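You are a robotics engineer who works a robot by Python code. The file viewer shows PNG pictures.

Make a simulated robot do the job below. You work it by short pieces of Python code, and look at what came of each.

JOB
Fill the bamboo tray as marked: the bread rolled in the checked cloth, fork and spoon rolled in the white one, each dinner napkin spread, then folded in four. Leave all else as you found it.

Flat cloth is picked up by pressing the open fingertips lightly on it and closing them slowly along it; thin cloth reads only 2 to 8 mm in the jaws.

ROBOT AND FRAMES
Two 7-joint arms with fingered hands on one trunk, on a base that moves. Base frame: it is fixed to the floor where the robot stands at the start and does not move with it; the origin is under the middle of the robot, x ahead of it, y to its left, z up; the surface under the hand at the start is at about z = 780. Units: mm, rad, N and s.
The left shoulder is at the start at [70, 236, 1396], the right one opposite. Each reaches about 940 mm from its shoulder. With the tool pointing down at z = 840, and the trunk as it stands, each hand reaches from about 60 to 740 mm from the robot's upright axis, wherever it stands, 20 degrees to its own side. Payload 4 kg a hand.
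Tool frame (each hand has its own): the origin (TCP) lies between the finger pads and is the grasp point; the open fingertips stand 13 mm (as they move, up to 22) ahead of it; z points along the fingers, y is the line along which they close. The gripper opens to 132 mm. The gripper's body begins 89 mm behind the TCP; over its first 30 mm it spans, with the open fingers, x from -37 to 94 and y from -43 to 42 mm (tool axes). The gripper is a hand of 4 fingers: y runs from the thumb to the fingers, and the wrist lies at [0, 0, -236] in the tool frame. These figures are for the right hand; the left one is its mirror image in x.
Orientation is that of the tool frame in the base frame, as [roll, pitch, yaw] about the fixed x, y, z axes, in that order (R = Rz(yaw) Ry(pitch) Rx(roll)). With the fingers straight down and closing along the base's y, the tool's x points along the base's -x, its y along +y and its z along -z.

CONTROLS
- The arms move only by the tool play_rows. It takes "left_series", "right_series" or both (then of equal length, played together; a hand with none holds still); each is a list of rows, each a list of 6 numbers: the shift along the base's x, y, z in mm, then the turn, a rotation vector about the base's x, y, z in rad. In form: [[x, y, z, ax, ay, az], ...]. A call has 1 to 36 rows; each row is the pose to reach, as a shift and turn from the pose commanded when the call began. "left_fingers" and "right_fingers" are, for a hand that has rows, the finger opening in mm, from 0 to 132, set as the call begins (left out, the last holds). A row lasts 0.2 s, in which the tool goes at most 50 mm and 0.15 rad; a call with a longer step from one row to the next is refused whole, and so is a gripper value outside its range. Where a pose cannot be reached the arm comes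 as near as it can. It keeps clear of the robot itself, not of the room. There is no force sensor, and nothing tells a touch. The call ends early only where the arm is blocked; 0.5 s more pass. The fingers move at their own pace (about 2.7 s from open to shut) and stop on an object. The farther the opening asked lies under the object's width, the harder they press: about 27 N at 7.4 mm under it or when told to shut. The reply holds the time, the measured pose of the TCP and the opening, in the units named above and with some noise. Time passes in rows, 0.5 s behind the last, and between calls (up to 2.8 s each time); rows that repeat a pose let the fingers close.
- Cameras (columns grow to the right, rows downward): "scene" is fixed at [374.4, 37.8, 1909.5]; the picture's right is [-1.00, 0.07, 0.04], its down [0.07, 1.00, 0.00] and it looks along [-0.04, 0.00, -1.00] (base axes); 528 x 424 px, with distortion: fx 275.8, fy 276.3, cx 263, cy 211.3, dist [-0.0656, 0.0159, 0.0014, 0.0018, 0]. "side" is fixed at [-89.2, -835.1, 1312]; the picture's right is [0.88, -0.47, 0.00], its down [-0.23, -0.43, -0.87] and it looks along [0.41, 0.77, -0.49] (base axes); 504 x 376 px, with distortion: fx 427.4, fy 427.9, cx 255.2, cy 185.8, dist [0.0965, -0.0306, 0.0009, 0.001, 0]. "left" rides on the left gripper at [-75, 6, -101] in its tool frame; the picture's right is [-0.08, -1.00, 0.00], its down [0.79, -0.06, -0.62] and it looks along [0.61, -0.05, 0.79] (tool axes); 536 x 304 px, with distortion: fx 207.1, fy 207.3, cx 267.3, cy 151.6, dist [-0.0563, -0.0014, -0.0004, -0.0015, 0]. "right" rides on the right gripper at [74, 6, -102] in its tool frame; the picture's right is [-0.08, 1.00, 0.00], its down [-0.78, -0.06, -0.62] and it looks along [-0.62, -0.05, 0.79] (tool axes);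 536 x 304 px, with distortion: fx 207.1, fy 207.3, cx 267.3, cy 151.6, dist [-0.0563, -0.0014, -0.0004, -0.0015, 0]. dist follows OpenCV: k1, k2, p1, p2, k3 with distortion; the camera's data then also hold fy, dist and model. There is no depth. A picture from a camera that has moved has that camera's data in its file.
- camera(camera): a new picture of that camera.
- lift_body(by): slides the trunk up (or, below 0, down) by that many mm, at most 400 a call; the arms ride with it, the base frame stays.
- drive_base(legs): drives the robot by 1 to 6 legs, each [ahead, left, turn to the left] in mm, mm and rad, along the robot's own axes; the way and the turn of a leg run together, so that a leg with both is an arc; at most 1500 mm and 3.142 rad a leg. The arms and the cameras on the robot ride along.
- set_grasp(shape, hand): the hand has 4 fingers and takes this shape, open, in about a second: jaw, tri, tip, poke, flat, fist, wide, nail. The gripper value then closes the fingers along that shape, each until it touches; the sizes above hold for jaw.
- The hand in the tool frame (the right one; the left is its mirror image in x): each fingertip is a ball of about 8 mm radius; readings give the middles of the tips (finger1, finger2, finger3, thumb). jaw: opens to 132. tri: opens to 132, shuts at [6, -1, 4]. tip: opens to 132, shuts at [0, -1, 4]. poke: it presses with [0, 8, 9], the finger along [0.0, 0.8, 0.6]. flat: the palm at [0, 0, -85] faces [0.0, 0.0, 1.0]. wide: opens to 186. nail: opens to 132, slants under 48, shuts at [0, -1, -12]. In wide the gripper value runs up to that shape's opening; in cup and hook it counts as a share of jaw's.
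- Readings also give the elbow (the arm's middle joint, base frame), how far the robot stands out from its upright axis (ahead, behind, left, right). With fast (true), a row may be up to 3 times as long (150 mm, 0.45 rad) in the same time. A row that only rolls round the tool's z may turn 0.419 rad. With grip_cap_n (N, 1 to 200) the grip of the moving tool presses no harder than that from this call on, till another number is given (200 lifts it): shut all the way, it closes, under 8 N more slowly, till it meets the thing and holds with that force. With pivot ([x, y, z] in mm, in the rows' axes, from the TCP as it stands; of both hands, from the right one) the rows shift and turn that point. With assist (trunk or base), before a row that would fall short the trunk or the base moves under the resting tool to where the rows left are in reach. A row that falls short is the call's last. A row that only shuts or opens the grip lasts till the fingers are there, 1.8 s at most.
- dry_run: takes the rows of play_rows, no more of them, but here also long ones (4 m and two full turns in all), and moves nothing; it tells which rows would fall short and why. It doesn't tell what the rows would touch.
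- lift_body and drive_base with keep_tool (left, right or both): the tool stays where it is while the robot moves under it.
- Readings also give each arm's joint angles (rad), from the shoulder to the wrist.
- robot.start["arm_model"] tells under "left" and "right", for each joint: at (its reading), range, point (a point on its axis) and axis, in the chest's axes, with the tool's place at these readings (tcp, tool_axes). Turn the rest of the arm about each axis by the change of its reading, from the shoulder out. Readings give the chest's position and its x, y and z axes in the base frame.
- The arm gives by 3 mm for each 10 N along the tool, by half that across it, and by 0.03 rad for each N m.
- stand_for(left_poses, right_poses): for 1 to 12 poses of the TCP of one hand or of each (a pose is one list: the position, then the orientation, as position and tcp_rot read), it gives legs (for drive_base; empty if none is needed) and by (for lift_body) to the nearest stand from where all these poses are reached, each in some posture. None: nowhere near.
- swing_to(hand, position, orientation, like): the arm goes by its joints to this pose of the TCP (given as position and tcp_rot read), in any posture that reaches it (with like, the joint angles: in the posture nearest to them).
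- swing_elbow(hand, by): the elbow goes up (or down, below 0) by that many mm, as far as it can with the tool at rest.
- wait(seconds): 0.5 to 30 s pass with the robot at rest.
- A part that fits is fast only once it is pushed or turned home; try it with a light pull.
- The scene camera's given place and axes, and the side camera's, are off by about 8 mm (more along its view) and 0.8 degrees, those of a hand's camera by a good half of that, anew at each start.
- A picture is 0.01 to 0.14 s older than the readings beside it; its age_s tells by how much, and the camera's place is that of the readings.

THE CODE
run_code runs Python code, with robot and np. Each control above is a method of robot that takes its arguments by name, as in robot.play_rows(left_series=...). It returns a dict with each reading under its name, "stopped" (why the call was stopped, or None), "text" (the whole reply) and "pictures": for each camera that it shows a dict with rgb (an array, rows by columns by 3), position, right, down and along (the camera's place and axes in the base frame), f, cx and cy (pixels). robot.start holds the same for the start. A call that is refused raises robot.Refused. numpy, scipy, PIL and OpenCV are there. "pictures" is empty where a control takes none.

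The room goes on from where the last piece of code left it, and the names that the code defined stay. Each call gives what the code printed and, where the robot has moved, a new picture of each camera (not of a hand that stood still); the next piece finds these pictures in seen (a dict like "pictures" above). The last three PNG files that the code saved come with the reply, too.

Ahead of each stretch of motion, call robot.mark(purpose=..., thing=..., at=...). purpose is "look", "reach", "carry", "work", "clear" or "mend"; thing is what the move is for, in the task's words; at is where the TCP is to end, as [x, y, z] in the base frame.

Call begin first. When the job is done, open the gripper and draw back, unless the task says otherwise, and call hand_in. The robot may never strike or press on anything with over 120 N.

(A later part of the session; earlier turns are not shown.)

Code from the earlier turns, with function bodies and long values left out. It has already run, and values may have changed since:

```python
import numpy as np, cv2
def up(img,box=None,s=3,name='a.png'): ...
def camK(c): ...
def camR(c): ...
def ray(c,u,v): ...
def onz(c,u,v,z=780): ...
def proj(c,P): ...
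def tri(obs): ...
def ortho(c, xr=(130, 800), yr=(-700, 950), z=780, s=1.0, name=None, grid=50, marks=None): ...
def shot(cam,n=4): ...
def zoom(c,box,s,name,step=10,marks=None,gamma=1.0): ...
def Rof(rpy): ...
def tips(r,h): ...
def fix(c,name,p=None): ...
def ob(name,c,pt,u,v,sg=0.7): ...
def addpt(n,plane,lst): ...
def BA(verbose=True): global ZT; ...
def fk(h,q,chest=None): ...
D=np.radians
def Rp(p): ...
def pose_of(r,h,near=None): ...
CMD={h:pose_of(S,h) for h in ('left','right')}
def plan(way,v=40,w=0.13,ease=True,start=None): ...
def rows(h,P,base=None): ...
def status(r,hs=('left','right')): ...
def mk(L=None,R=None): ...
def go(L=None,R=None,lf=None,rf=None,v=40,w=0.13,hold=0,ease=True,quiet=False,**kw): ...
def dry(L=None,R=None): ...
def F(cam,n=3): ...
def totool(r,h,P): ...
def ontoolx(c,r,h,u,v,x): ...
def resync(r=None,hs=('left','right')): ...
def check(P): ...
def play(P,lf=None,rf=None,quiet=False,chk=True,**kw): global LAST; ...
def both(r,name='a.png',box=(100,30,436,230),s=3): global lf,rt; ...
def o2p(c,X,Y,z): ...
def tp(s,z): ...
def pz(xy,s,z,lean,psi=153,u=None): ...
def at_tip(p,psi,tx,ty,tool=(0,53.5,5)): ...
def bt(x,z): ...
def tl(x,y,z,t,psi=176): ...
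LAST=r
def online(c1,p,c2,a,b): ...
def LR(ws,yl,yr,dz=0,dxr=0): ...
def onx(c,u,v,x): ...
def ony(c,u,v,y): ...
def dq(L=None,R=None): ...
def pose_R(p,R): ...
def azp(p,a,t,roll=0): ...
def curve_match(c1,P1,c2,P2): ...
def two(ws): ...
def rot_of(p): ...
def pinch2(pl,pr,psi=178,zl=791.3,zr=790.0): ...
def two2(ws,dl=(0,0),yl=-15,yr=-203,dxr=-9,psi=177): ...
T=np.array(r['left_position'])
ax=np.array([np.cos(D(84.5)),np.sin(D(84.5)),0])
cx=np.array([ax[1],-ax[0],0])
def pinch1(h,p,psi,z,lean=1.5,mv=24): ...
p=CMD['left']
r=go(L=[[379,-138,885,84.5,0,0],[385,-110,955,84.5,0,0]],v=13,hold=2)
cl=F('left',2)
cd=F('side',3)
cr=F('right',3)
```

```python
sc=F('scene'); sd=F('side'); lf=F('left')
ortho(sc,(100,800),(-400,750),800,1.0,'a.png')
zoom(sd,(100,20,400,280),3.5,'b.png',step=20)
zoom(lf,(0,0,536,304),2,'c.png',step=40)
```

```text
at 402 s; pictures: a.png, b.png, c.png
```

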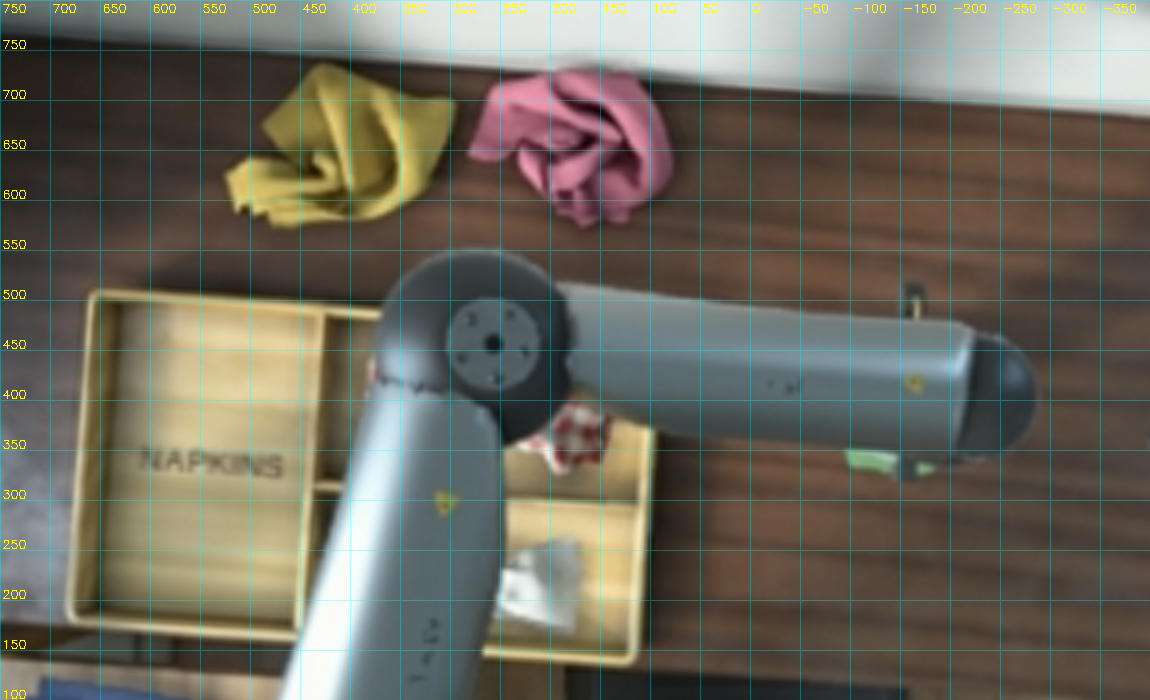

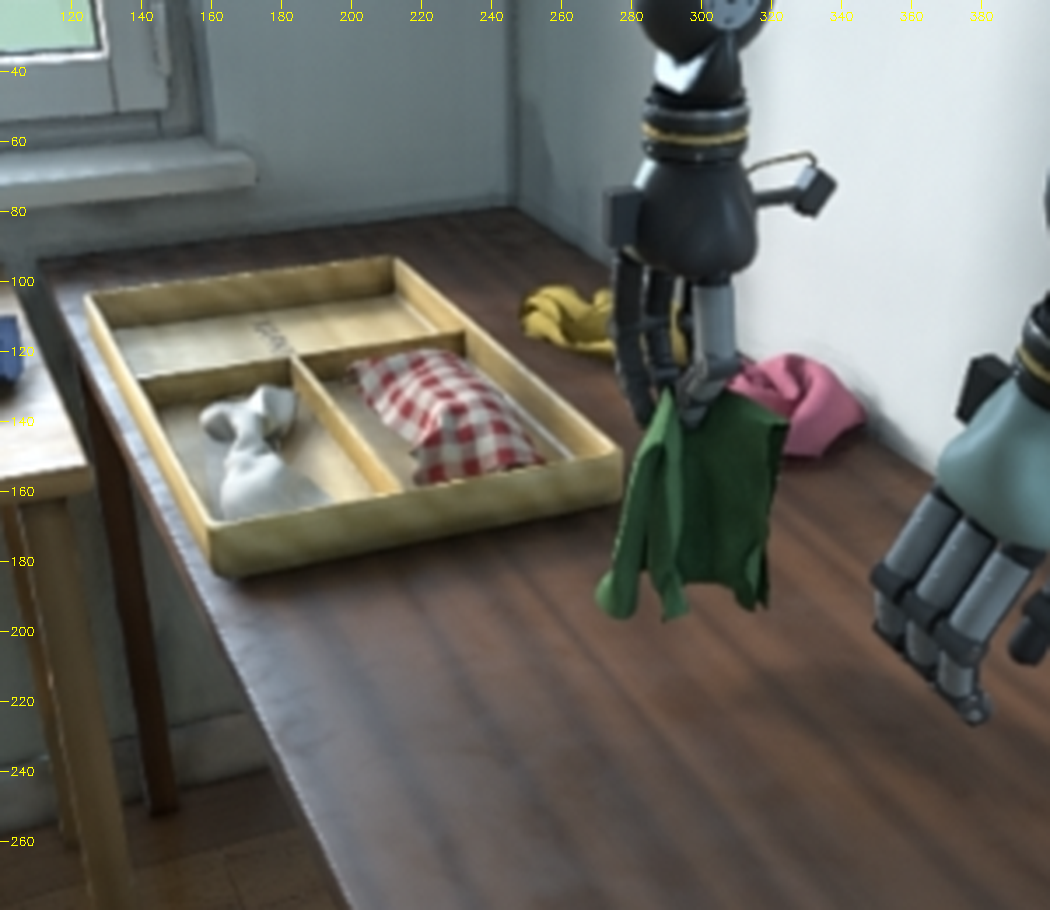

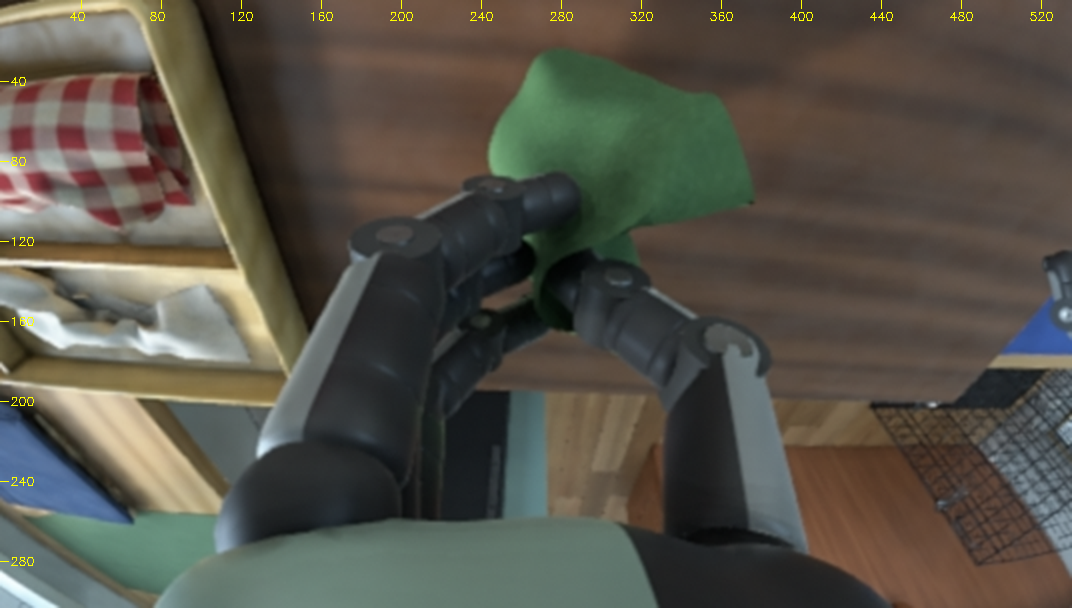

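```python
lf=F('left',6); sd=F('side',6)
zoom(lf,(0,110,140,200),7,'a.png',step=20,gamma=0.7)
zoom(sd,(140,115,220,175),12,'b.png',step=20)
rt=F('right',4)
zoom(rt,(0,0,536,304),2,'c.png',step=40)
```

```text
at 402 s; pictures: a.png, b.png, c.png
```

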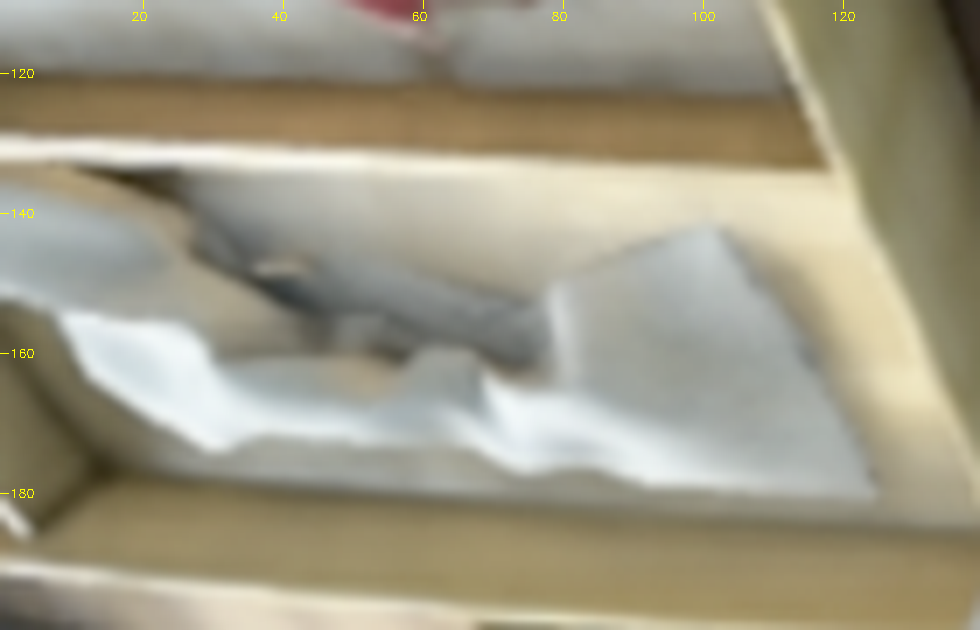

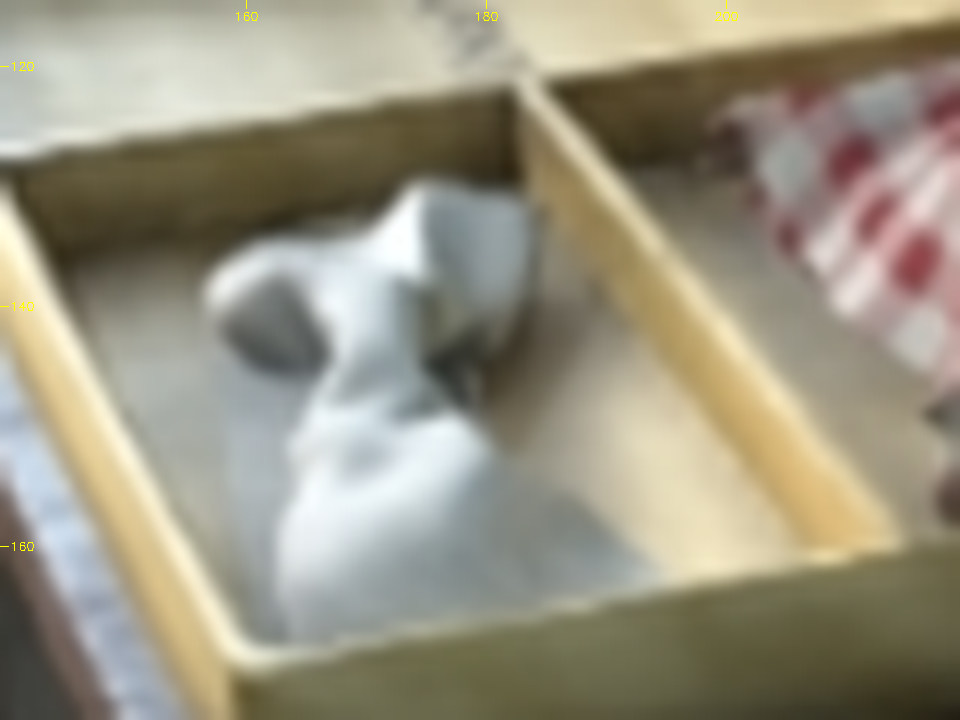

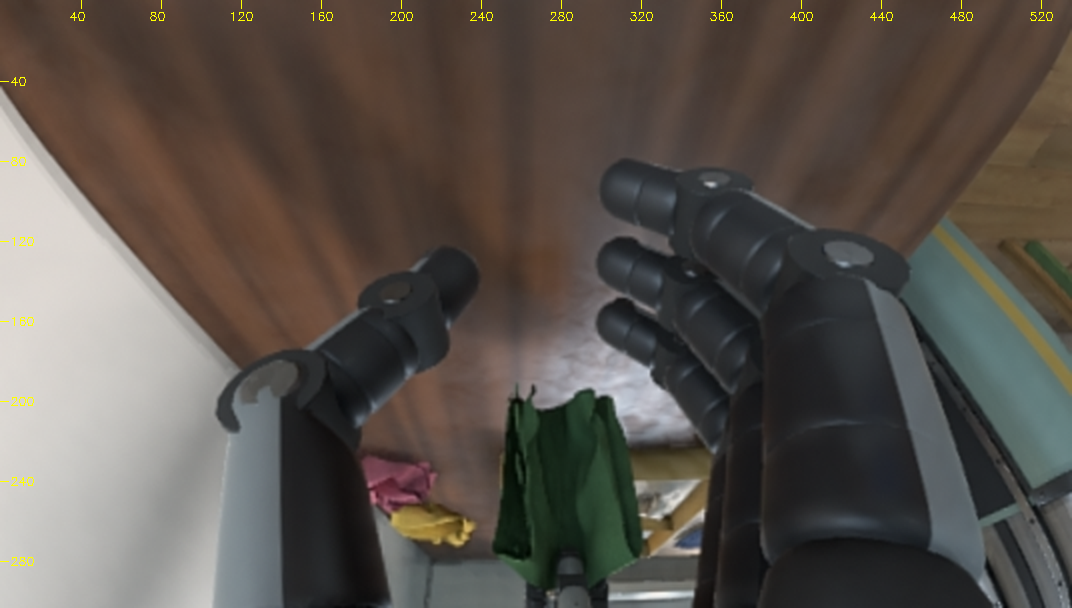

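```python
W1=[[390,-60,1000,85,-3,0],[405,150,1020,85.5,-12,0],[412,400,1010,86,-22,0],[414,465,975,86,-25,0]]
W2=[[415,480,925,86,-25,0],[417,515,885,86,-25,0],[421,570,830,86,-22,0],[423,595,803,86,-18,0]]
print(dq(L=W1+W2))
W2b=[[415,480,925,86,-45,0],[417,515,885,86,-45,0],[421,570,830,86,-30,0],[423,595,803,86,-18,0]]
print(dq(L=W1+W2b))
print(np.round(LAST['left_joints'],2) if 'left_joints' in LAST else [k for k in LAST])
```

```text
OK
OK
['stopped', 'text', 'clock', 'left_position', 'left_tcp_rot', 'left_width', 'left_shape', 'left_fingertips', 'left_joint angles', 'left_elbow', 'right_position', 'right_tcp_rot', 'right_width', 'right_shape', 'right_fingertips', 'right_joint angles', 'right_elbow', "left joints allow a turn about the tool's z of", 'trunk travel left (down, up)', 'robot x, y, heading', 'stands out', 'chest position', 'chest axes', 'pictures']
at 402 s; pictures: scene, side
```

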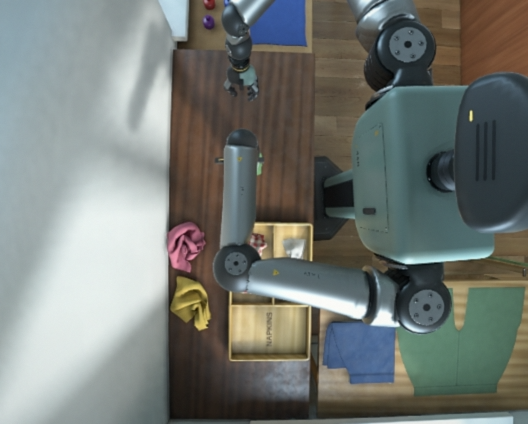

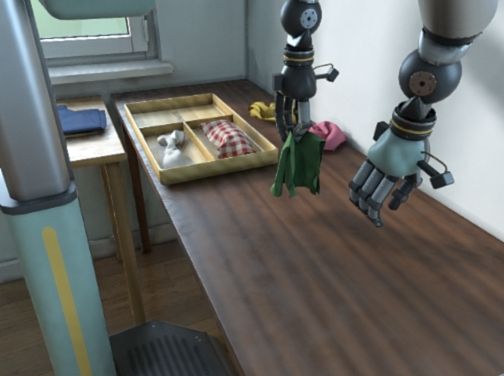

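```python
robot.mark(purpose='carry',thing='green dinner napkin',at=[423,595,803])
W1=[[390,-70,1000,85,-3,0],[403,130,1020,85.5,-14,0],[412,380,1015,86,-30,0],[414,480,975,86,-36,0]]
r=go(L=W1,v=36)
sd=F('side'); lf=F('left')
zoom(sd,(130,20,290,160),6,'a.png',step=20)
zoom(lf,(0,0,536,304),2,'b.png',step=40)
```

```text
left hand would fall short: row 18, 19 (row 18: joint 3, 7 at its end (1 is at the shoulder); short by 11.0 mm and 0.017 rad; another posture of the arm reaches the last pose; with assist the robot looks for a place from which the rows are in reach)
left fingertips at the last pose, as now bent (base frame): [[437.0, 476.0, 973.0], [415.0, 485.0, 965.0], [391.0, 481.0, 970.0], [413.0, 472.0, 978.0]]
Traceback (most recent call last):
  File "code159", line 3, in <module>
    r=go(L=W1,v=36)
  File "code7", line 72, in go
    return play(P,lf,rf,quiet,**kw)
  File "code17", line 10, in play
    if not ok: print(t); raise RuntimeError('dry run: not in reach, nothing moved')
                         ^^^^^^^^^^^^^^^^^^^^^^^^^^^^^^^^^^^^^^^^^^^^^^^^^^^^^^^^^^
RuntimeError: dry run: not in reach, nothing moved
at 402 s; pictures: scene, side
```

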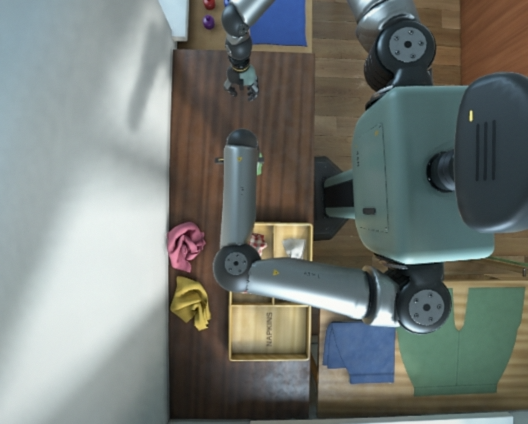

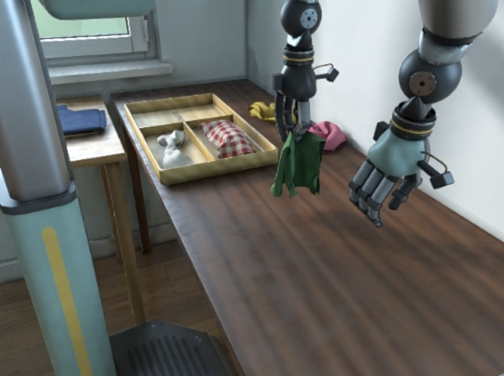

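```python
def df(L=None,R=None,v=45,w=0.14):
    P=plan(mk(L,R),v,w,False)
    r=robot.dry_run(**{h+'_series':rows(h,P[h]) for h in P})
    t=r['text']; return ('OK',len(list(P.values())[0])) if 'every row' in t else ' | '.join(l[:200] for l in t.split('\n') if 'short' in l)
for t in (20,25,30):
    W1=[[390,-70,1000,85,-3,0],[403,130,1020,85.5,-t*.4,0],[412,380,1015,86,-t*.85,0],[414,480,975,86,-t,0]]
    W2=[[415,485,925,86,-t,0],[417,515,885,86,-t,0],[421,570,830,86,-t*.85,0],[423,595,803,86,-t*.7,0]]
    print(t,df(L=W1+W2))
print(np.round(LAST['left_joint angles'],2)); print([j['range'] for j in robot.start['arm_model']['left']['joints']] if 'joints' in robot.start['arm_model']['left'] else robot.start['arm_model']['left'])
```

```text
20 ('OK', 20)
25 ('OK', 20)
30 left hand would fall short: row 15 (row 15: joint 3, 7 at its end (1 is at the shoulder); short by 20.0 mm and 0.017 rad; another posture of the arm reaches the last pose; with assist the robot looks 
[ 1.5 -0.1 -1.9  1.6 -1.2 -0.1 -1.5]
{'at': [-0.00052, 1.86785, -0.50911, 2.29773, -0.99257, -0.09215, -2.51956], 'range': [[-1.15192, 2.96706], [-0.40143, 2.56563], [-2.56563, 2.56563], [0.03491, 2.51327], [-1.46608, 1.46608], [-2.00713, 2.00713], [-3.00197, 3.00197]], 'point': [[66.4, 161.1, 0.6], [66.4, 234.3, 0.6], [66.3, 333.9, 31.2], [93.6, 570.9, 88.0], [294.9, 448.2, -66.6], [291.0, 442.4, -144.7], [291.3, 442.4, -199.7]], 'axis': [[0.0, -1.0, -0.0008], [1.0, 0.0, 0.0021], [0.0006, -0.9559, -0.2935], [-0.4856, 0.2563, -0.8357], [-0.5805, -0.8093, 0.0891], [-0.8127, 0.5826, -0.003], [-0.0042, -0.0006, 1.0]], 'slides': [False, False, False, False, False, False, False], 'tcp': [292.0, 442.5, -381.1], 'tool_axes': [[-1.0, -0.0001, -0.0042], [-0.0001, 1.0, 0.0006], [0.0042, 0.0006, -1.0]]}
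at 402 s; pictures: scene, side
```

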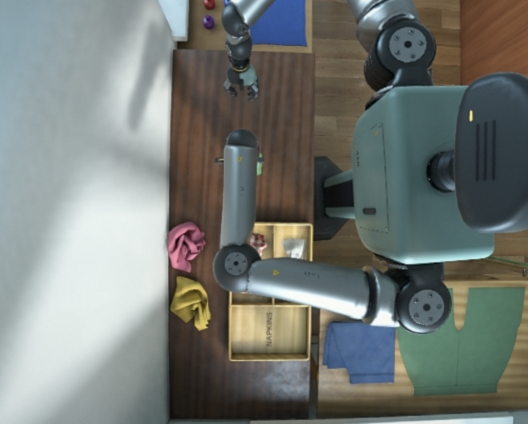

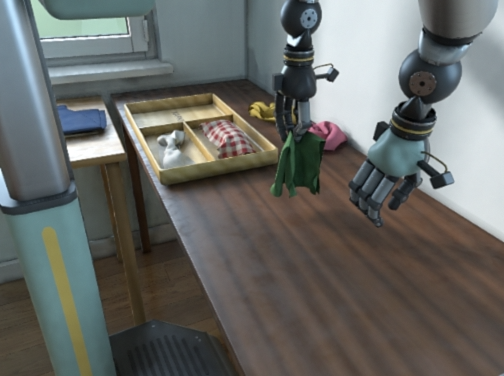

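```python
for t in (20,30,40):
    W1=[[395,-70,1000,92,0,0],[430,130,1020,125,0,-t*.3],[465,400,1010,165,0,-t*.8],[465,535,965,176,0,-t]]
    W2=[[455,536,925,176,0,-t],[425,538,885,176,0,-t],[365,542,830,176,0,-t],[330,545,803,176,0,-t*.8]]
    print(t,df(L=W1+W2))
```

```text
20 ('OK', 23)
30 ('OK', 23)
40 ('OK', 23)
at 402 s; pictures: scene, side
```

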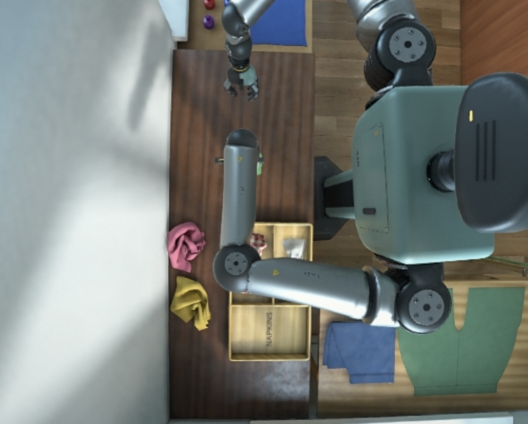

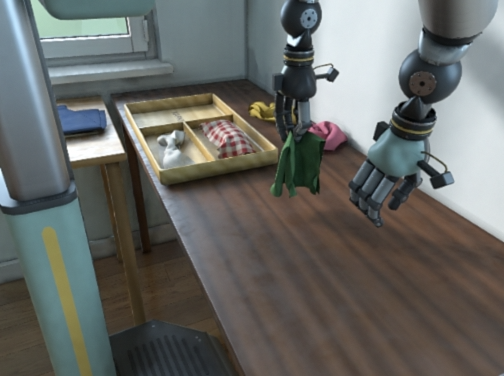

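```python
robot.mark(purpose='carry',thing='green dinner napkin',at=[240,552,803])
t=35
W1=[[392,-75,1000,90,0,0],[420,130,1020,125,0,-t*.3],[440,400,1012,165,0,-t*.8],[435,535,965,176,0,-t]]
r=go(L=W1,v=36)
sd=F('side'); lf=F('left')
zoom(sd,(130,20,290,160),6,'a.png',step=20)
zoom(lf,(0,0,536,304),2,'b.png',step=40)
```

```text
left at [436.1 533.5 964.3 175.9  -0.1 -34.8] err [ 1.1 -1.5 -0.7 -0.1 -0.1  0.2] w 0.1 q [1.56, 1.79, -2.18, 1.96, -0.37, -0.24, -1.68] elb [  22.  579. 1379.]
   tips [[-23.0, -2.6, 3.2], [0.2, 9.4, 4.6], [24.1, 1.6, 4.5], [0.0, -7.4, 1.9]]
at 409 s; pictures: scene, left, side, a.png, b.png
```

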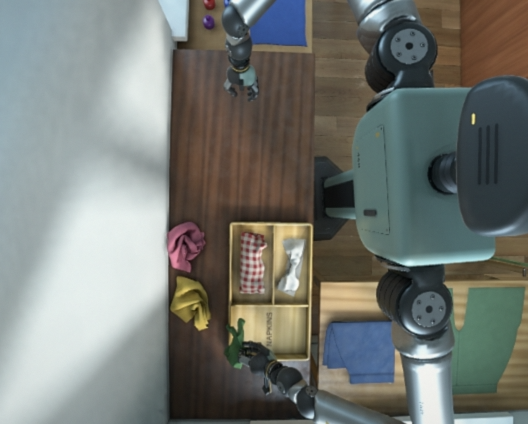

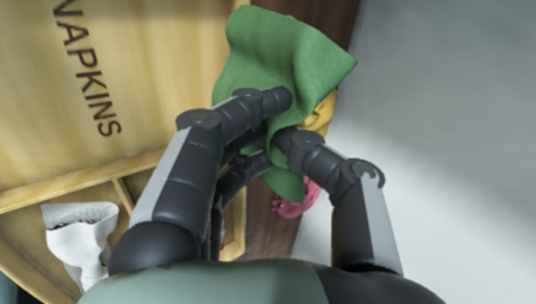

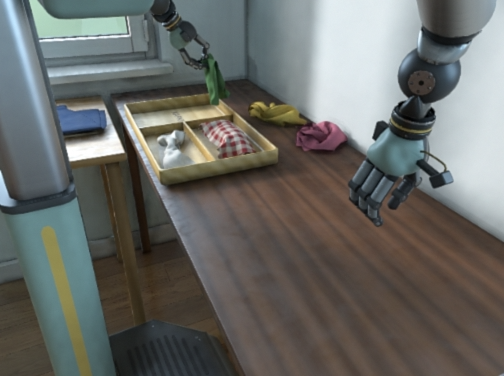

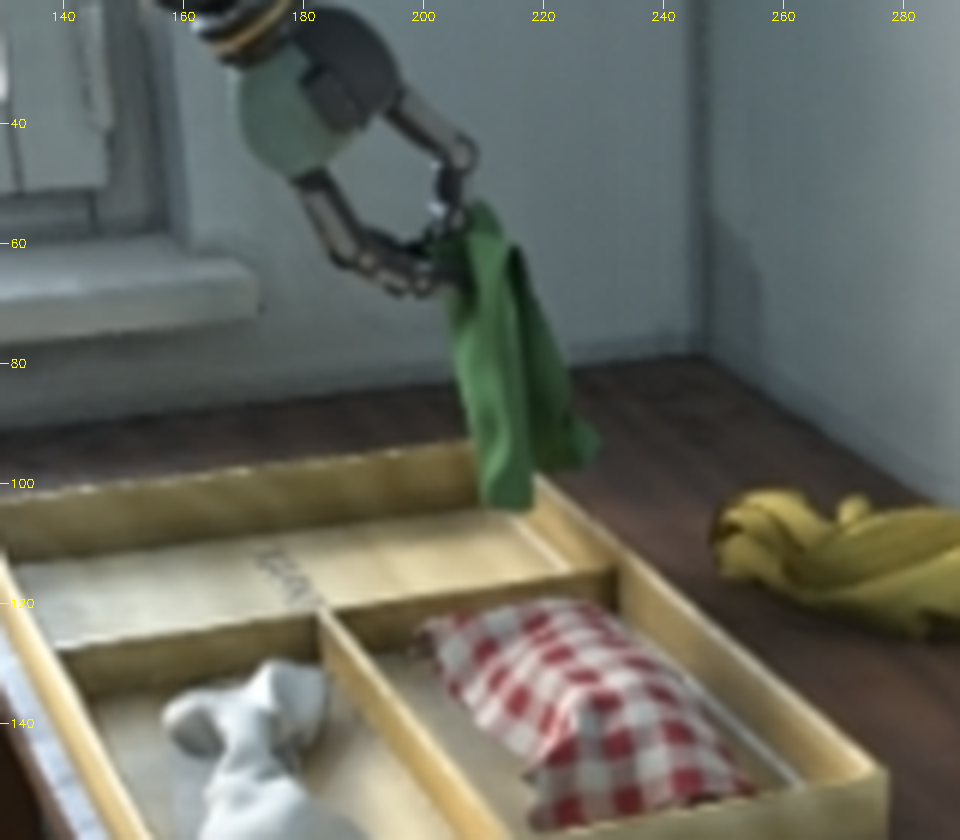

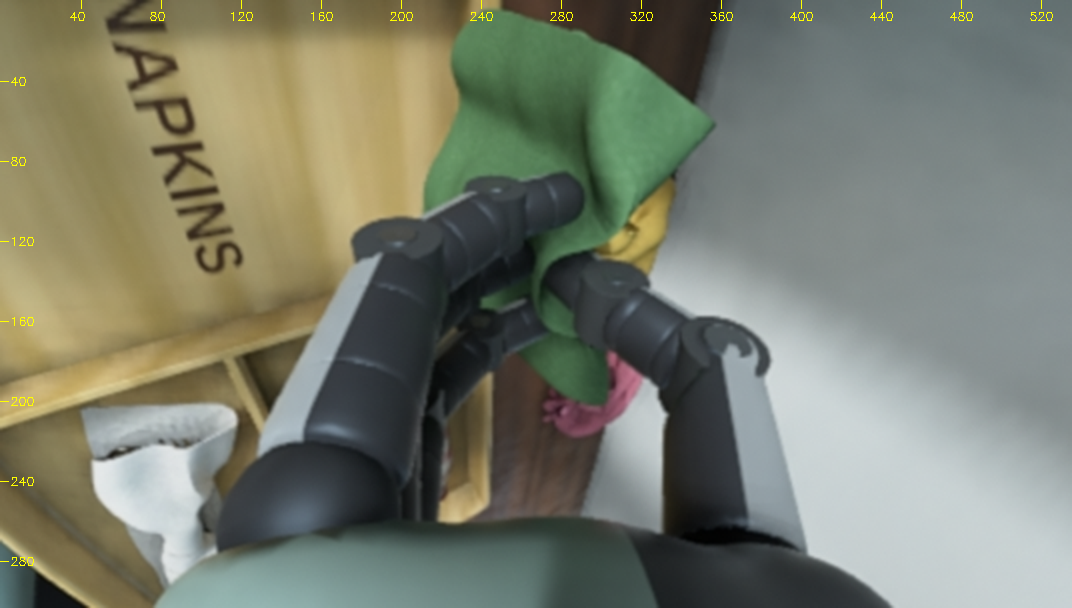

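```python
lf=F('left',6); sc=F('scene',6)
zoom(lf,(20,185,140,300),8,'a.png',step=20)
ortho(sc,(120,560),(80,720),810,1.7,'b.png')
print(tri([(sd,228,94),(lf,248,6)]))
for uv in [(210,103),(217,103),(228,94)]: print(uv, np.round(ony(sd,*uv,470)), np.round(ony(sd,*uv,600)))
```

```text
(array([528.9, 592.5, 818.5]), [18.846926527181896, 18.846926527181864])
(210, 103) [425. 470. 848.] [476. 600. 801.]
(217, 103) [450. 470. 844.] [504. 600. 797.]
(228, 94) [492. 470. 869.] [550. 600. 824.]
at 409 s; pictures: a.png, b.png
```

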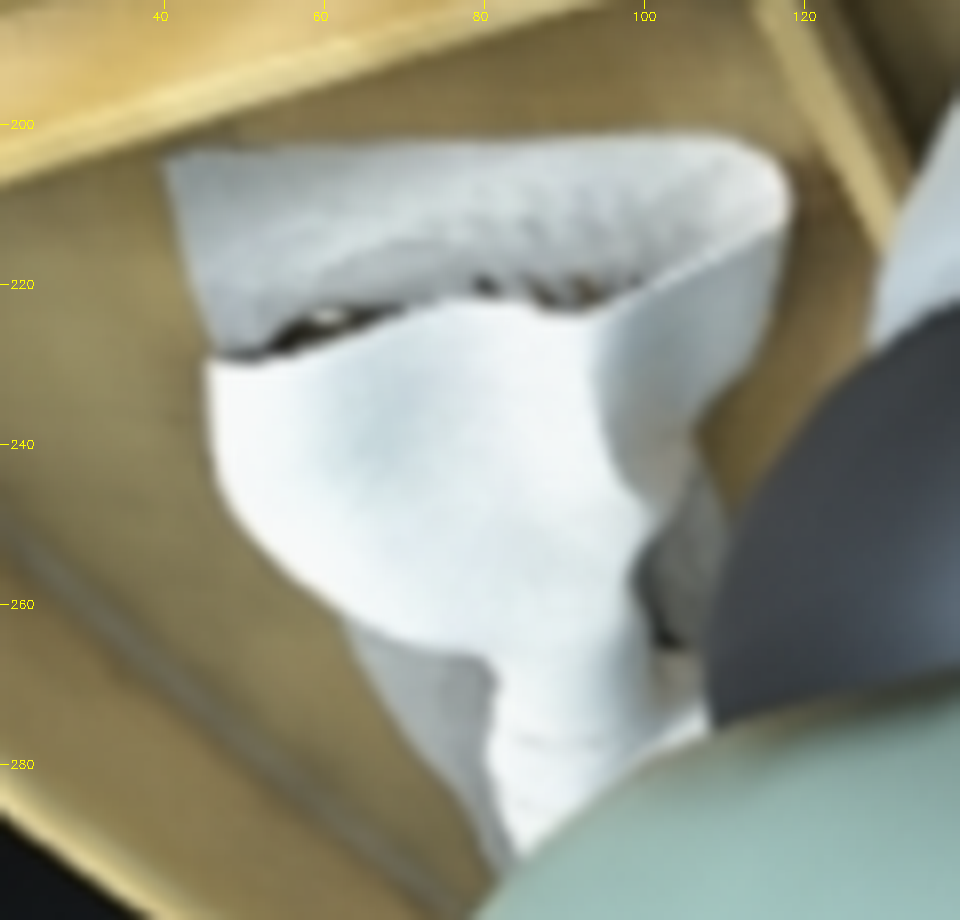

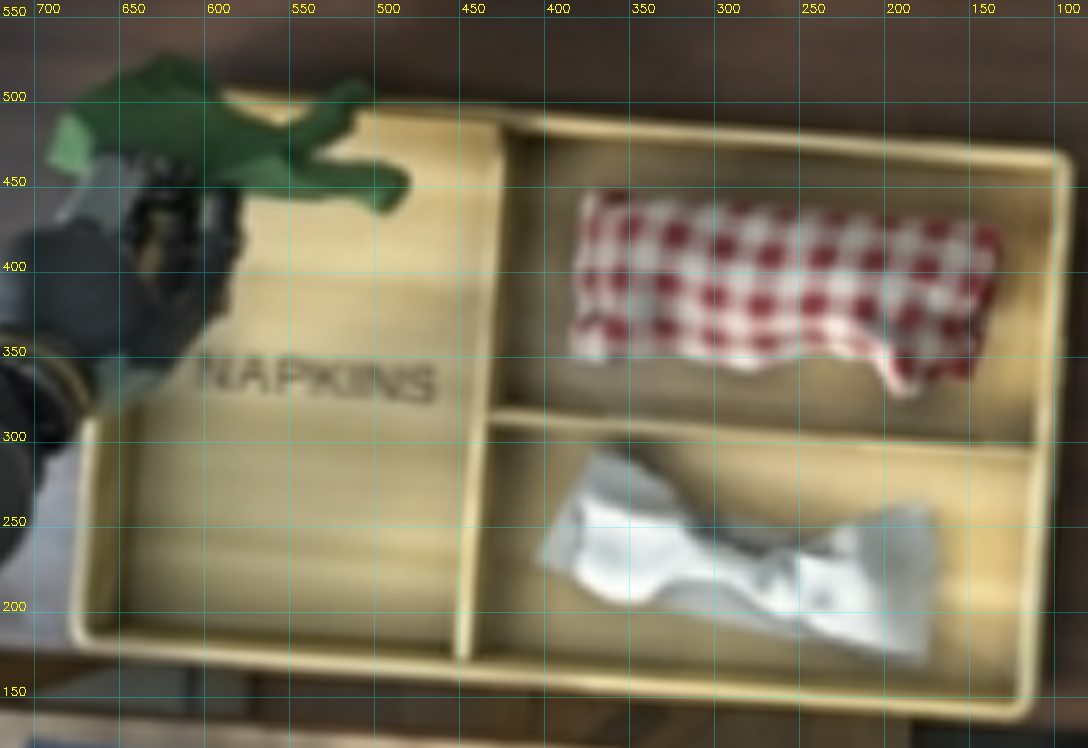

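```python
for uv in [(196,69),(187,64),(206,66)]: print(uv, np.round(ony(sd,*uv,511)))
robot.mark(purpose='carry',thing='green dinner napkin',at=[334,543,808])
r=go(L=[[448,534,928,176,0,-36],[425,536,888,176,0,-36],[372,540,837,176,0,-32],[334,543,810,176,0,-24]],v=20)
sd=F('side'); lf=F('left'); sc=F('scene')
zoom(sd,(130,50,270,150),7,'a.png',step=20)
zoom(lf,(0,0,536,304),2,'b.png',step=40)
ortho(sc,(150,560),(380,720),795,2.4,'c.png')
```

```text
(196, 69) [399. 511. 954.]
(187, 64) [370. 511. 973.]
(206, 66) [435. 511. 959.]
left at [333.3 542.1 809.4 175.9  -0.1 -23.9] err [-0.7 -0.9 -0.6 -0.1 -0.1  0.1] w 0.1 q [1.11, 1.51, -2.3, 1.72, 0.04, -0.19, -1.61] elb [ 101.  579. 1353.]
   tips [[-23.0, -2.6, 3.2], [-0.4, 9.6, 6.0], [24.1, 1.6, 4.5], [0.0, -7.4, 1.9]]
at 411 s; pictures: scene, left, side, a.png, b.png, c.png
```

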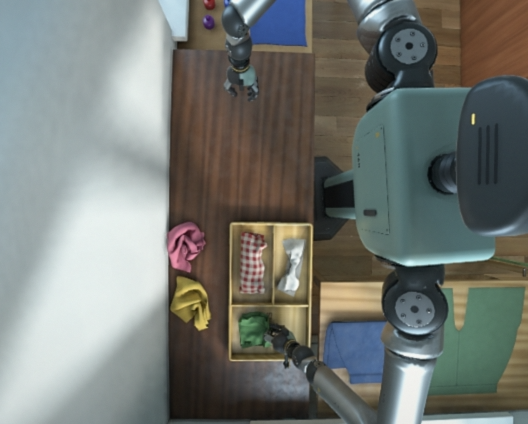

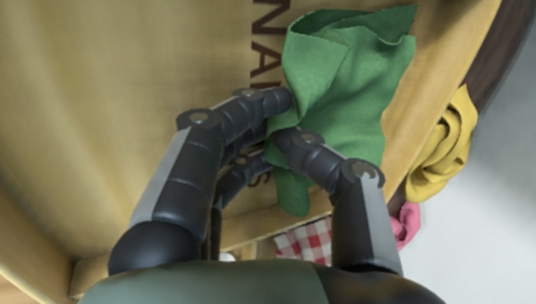

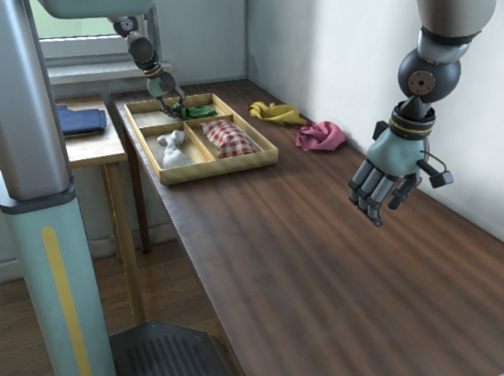

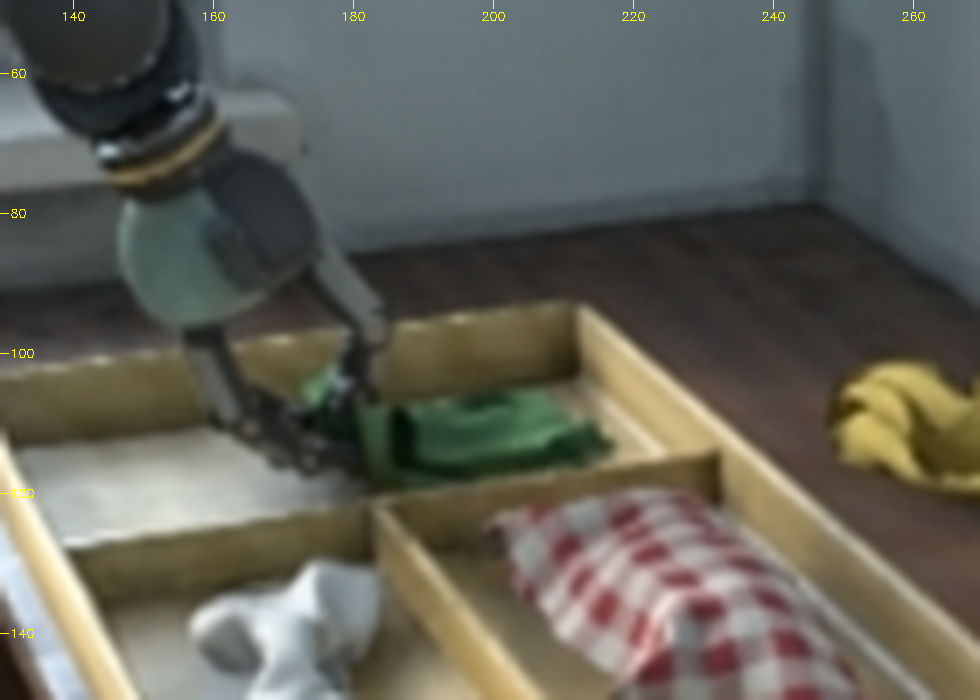

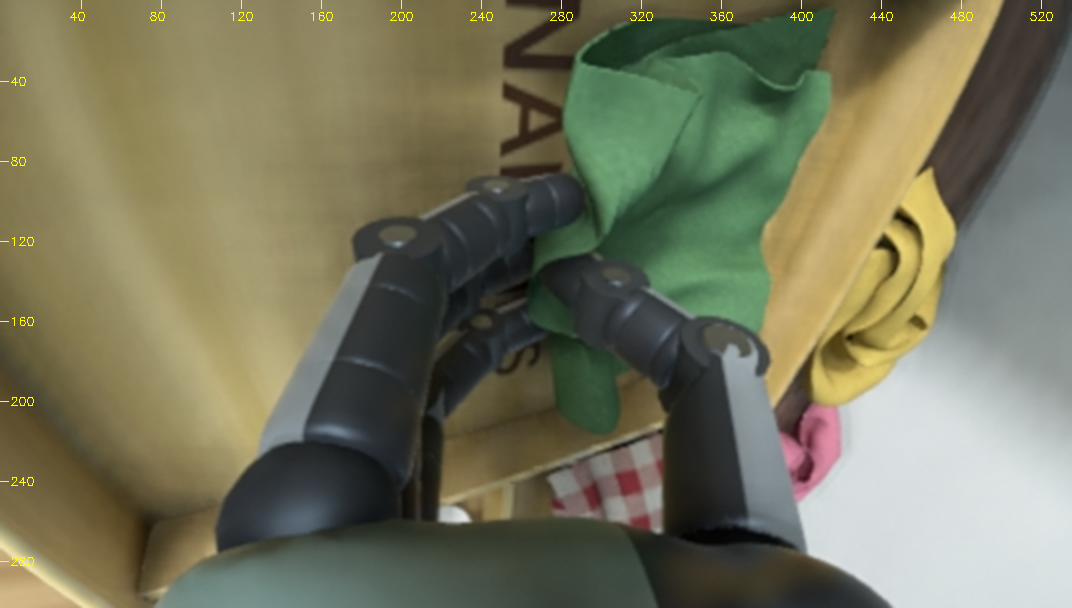

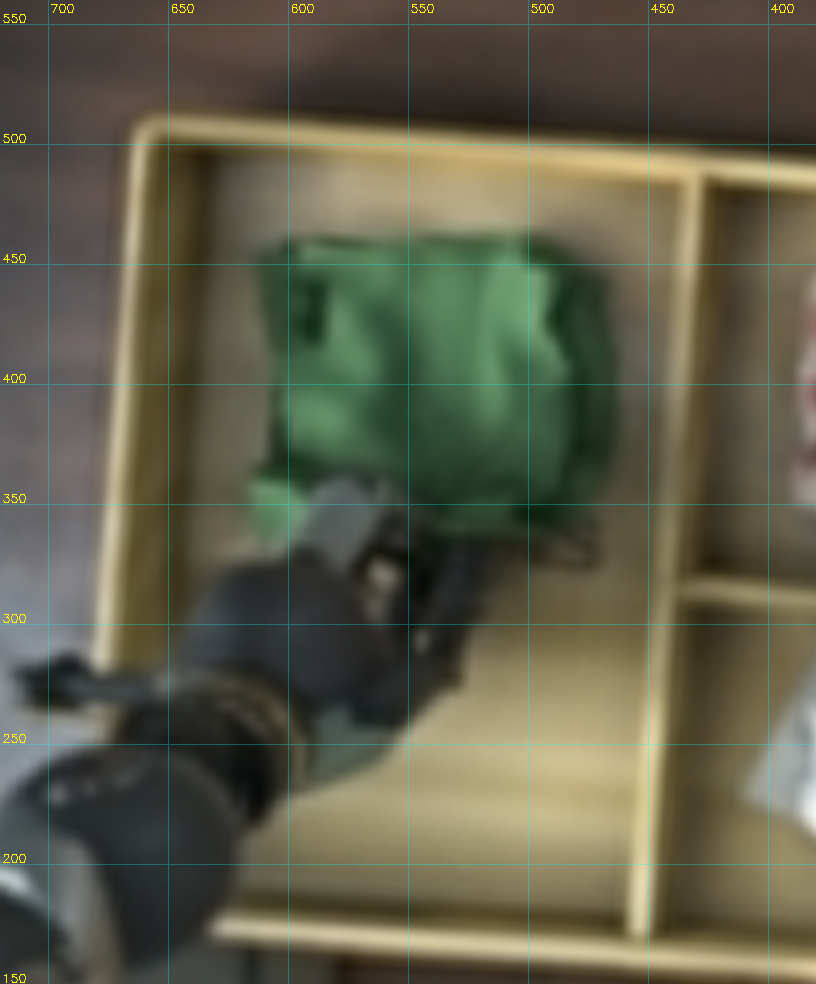

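```python
robot.mark(purpose='clear',thing='green dinner napkin',at=[320,545,890])
r=go(L=[[331,543,805,176,0,-24]],v=6,lf=36,hold=3,quiet=True)
r=go(L=[[322,544,818,176,0,-22],[312,545,850,176,0,-15],[335,545,895,176,0,-6]],v=[8,16,25])
sd=F('side'); lf=F('left'); sc=F('scene')
zoom(sd,(130,50,270,150),7,'a.png',step=20)
zoom(lf,(0,0,536,304),2,'b.png',step=40)
ortho(sc,(150,560),(380,720),795,2.4,'c.png')
```

```text
left at [335.  544.  896.  176.1  -0.1  -6. ] err [ 0.  -1.   1.   0.1 -0.1  0. ] w 37.7 q [1.27, 1.61, -1.94, 1.82, -0.81, -0.15, -1.5] elb [  79.  584. 1384.]
   tips [[-23.3, 26.7, 4.8], [-0.5, 26.4, 5.3], [23.0, 25.8, 4.3], [0.7, -27.4, 3.5]]
at 415 s; pictures: scene, left, side, a.png, b.png, c.png
```

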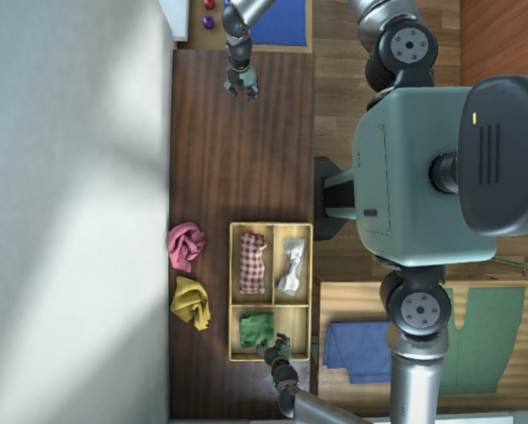

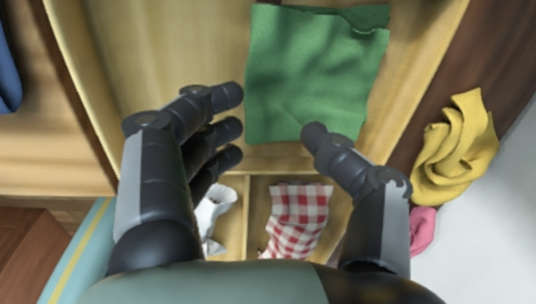

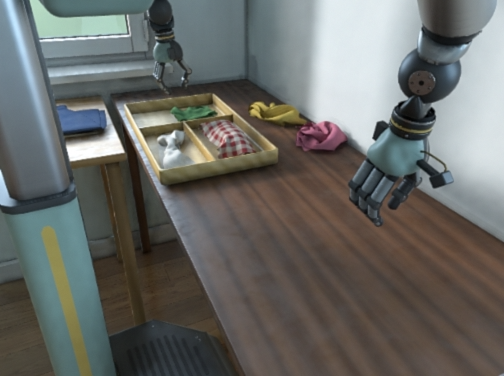

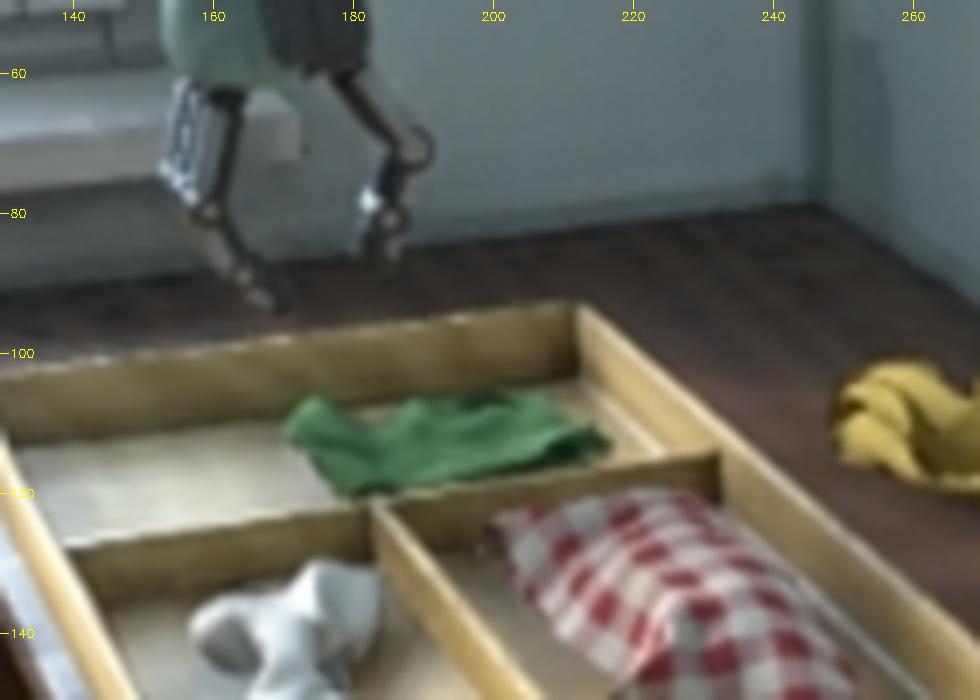

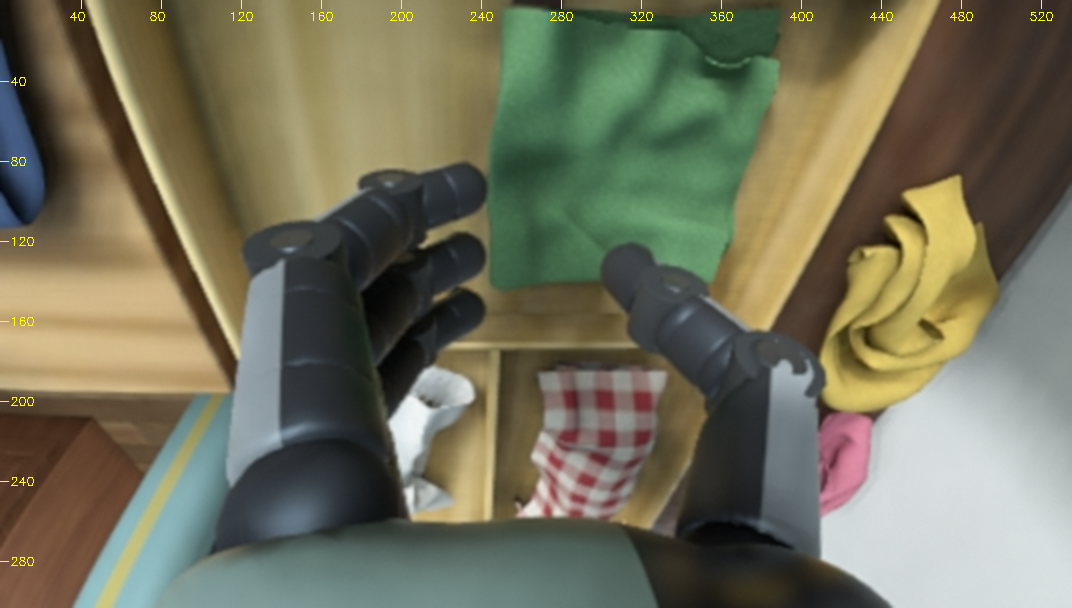

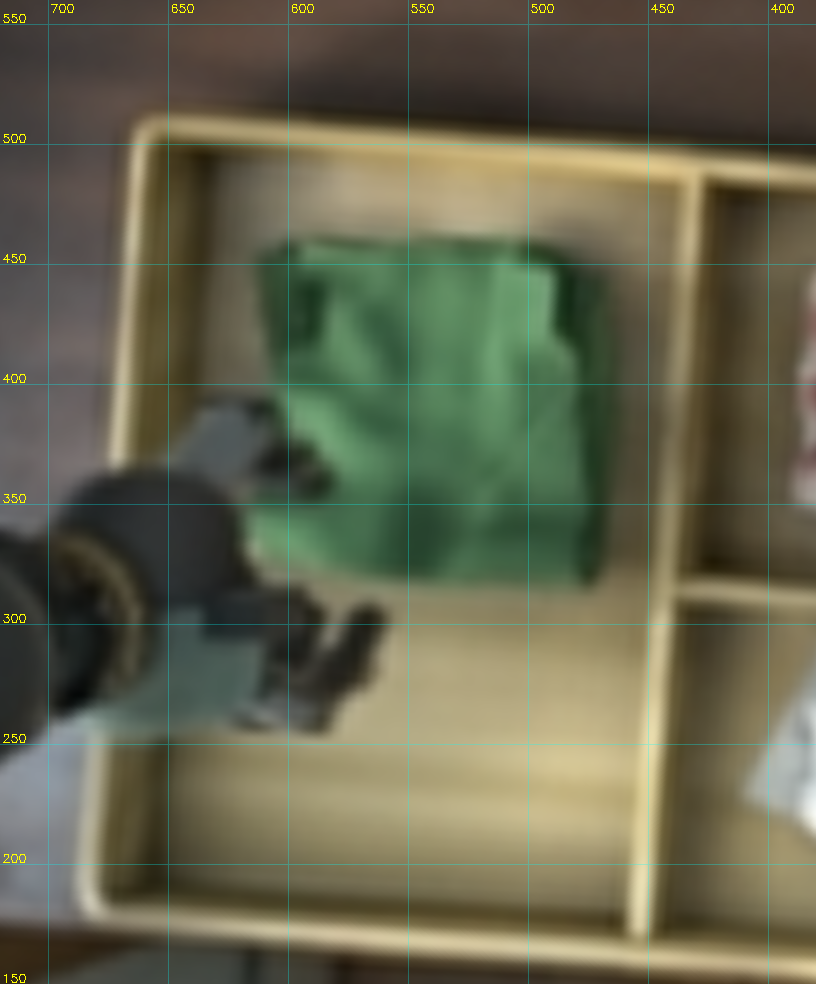

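```python
sd=F('side',6); lf=F('left',6); sc=F('scene',6)
zoom(lf,(395,75,515,265),5.5,'a.png',step=20)
ortho(sc,(550,760),(60,550),800,2.4,'b.png')
zoom(sd,(240,90,355,160),10,'c.png',step=10)
```

```text
at 415 s; pictures: a.png, b.png, c.png
```

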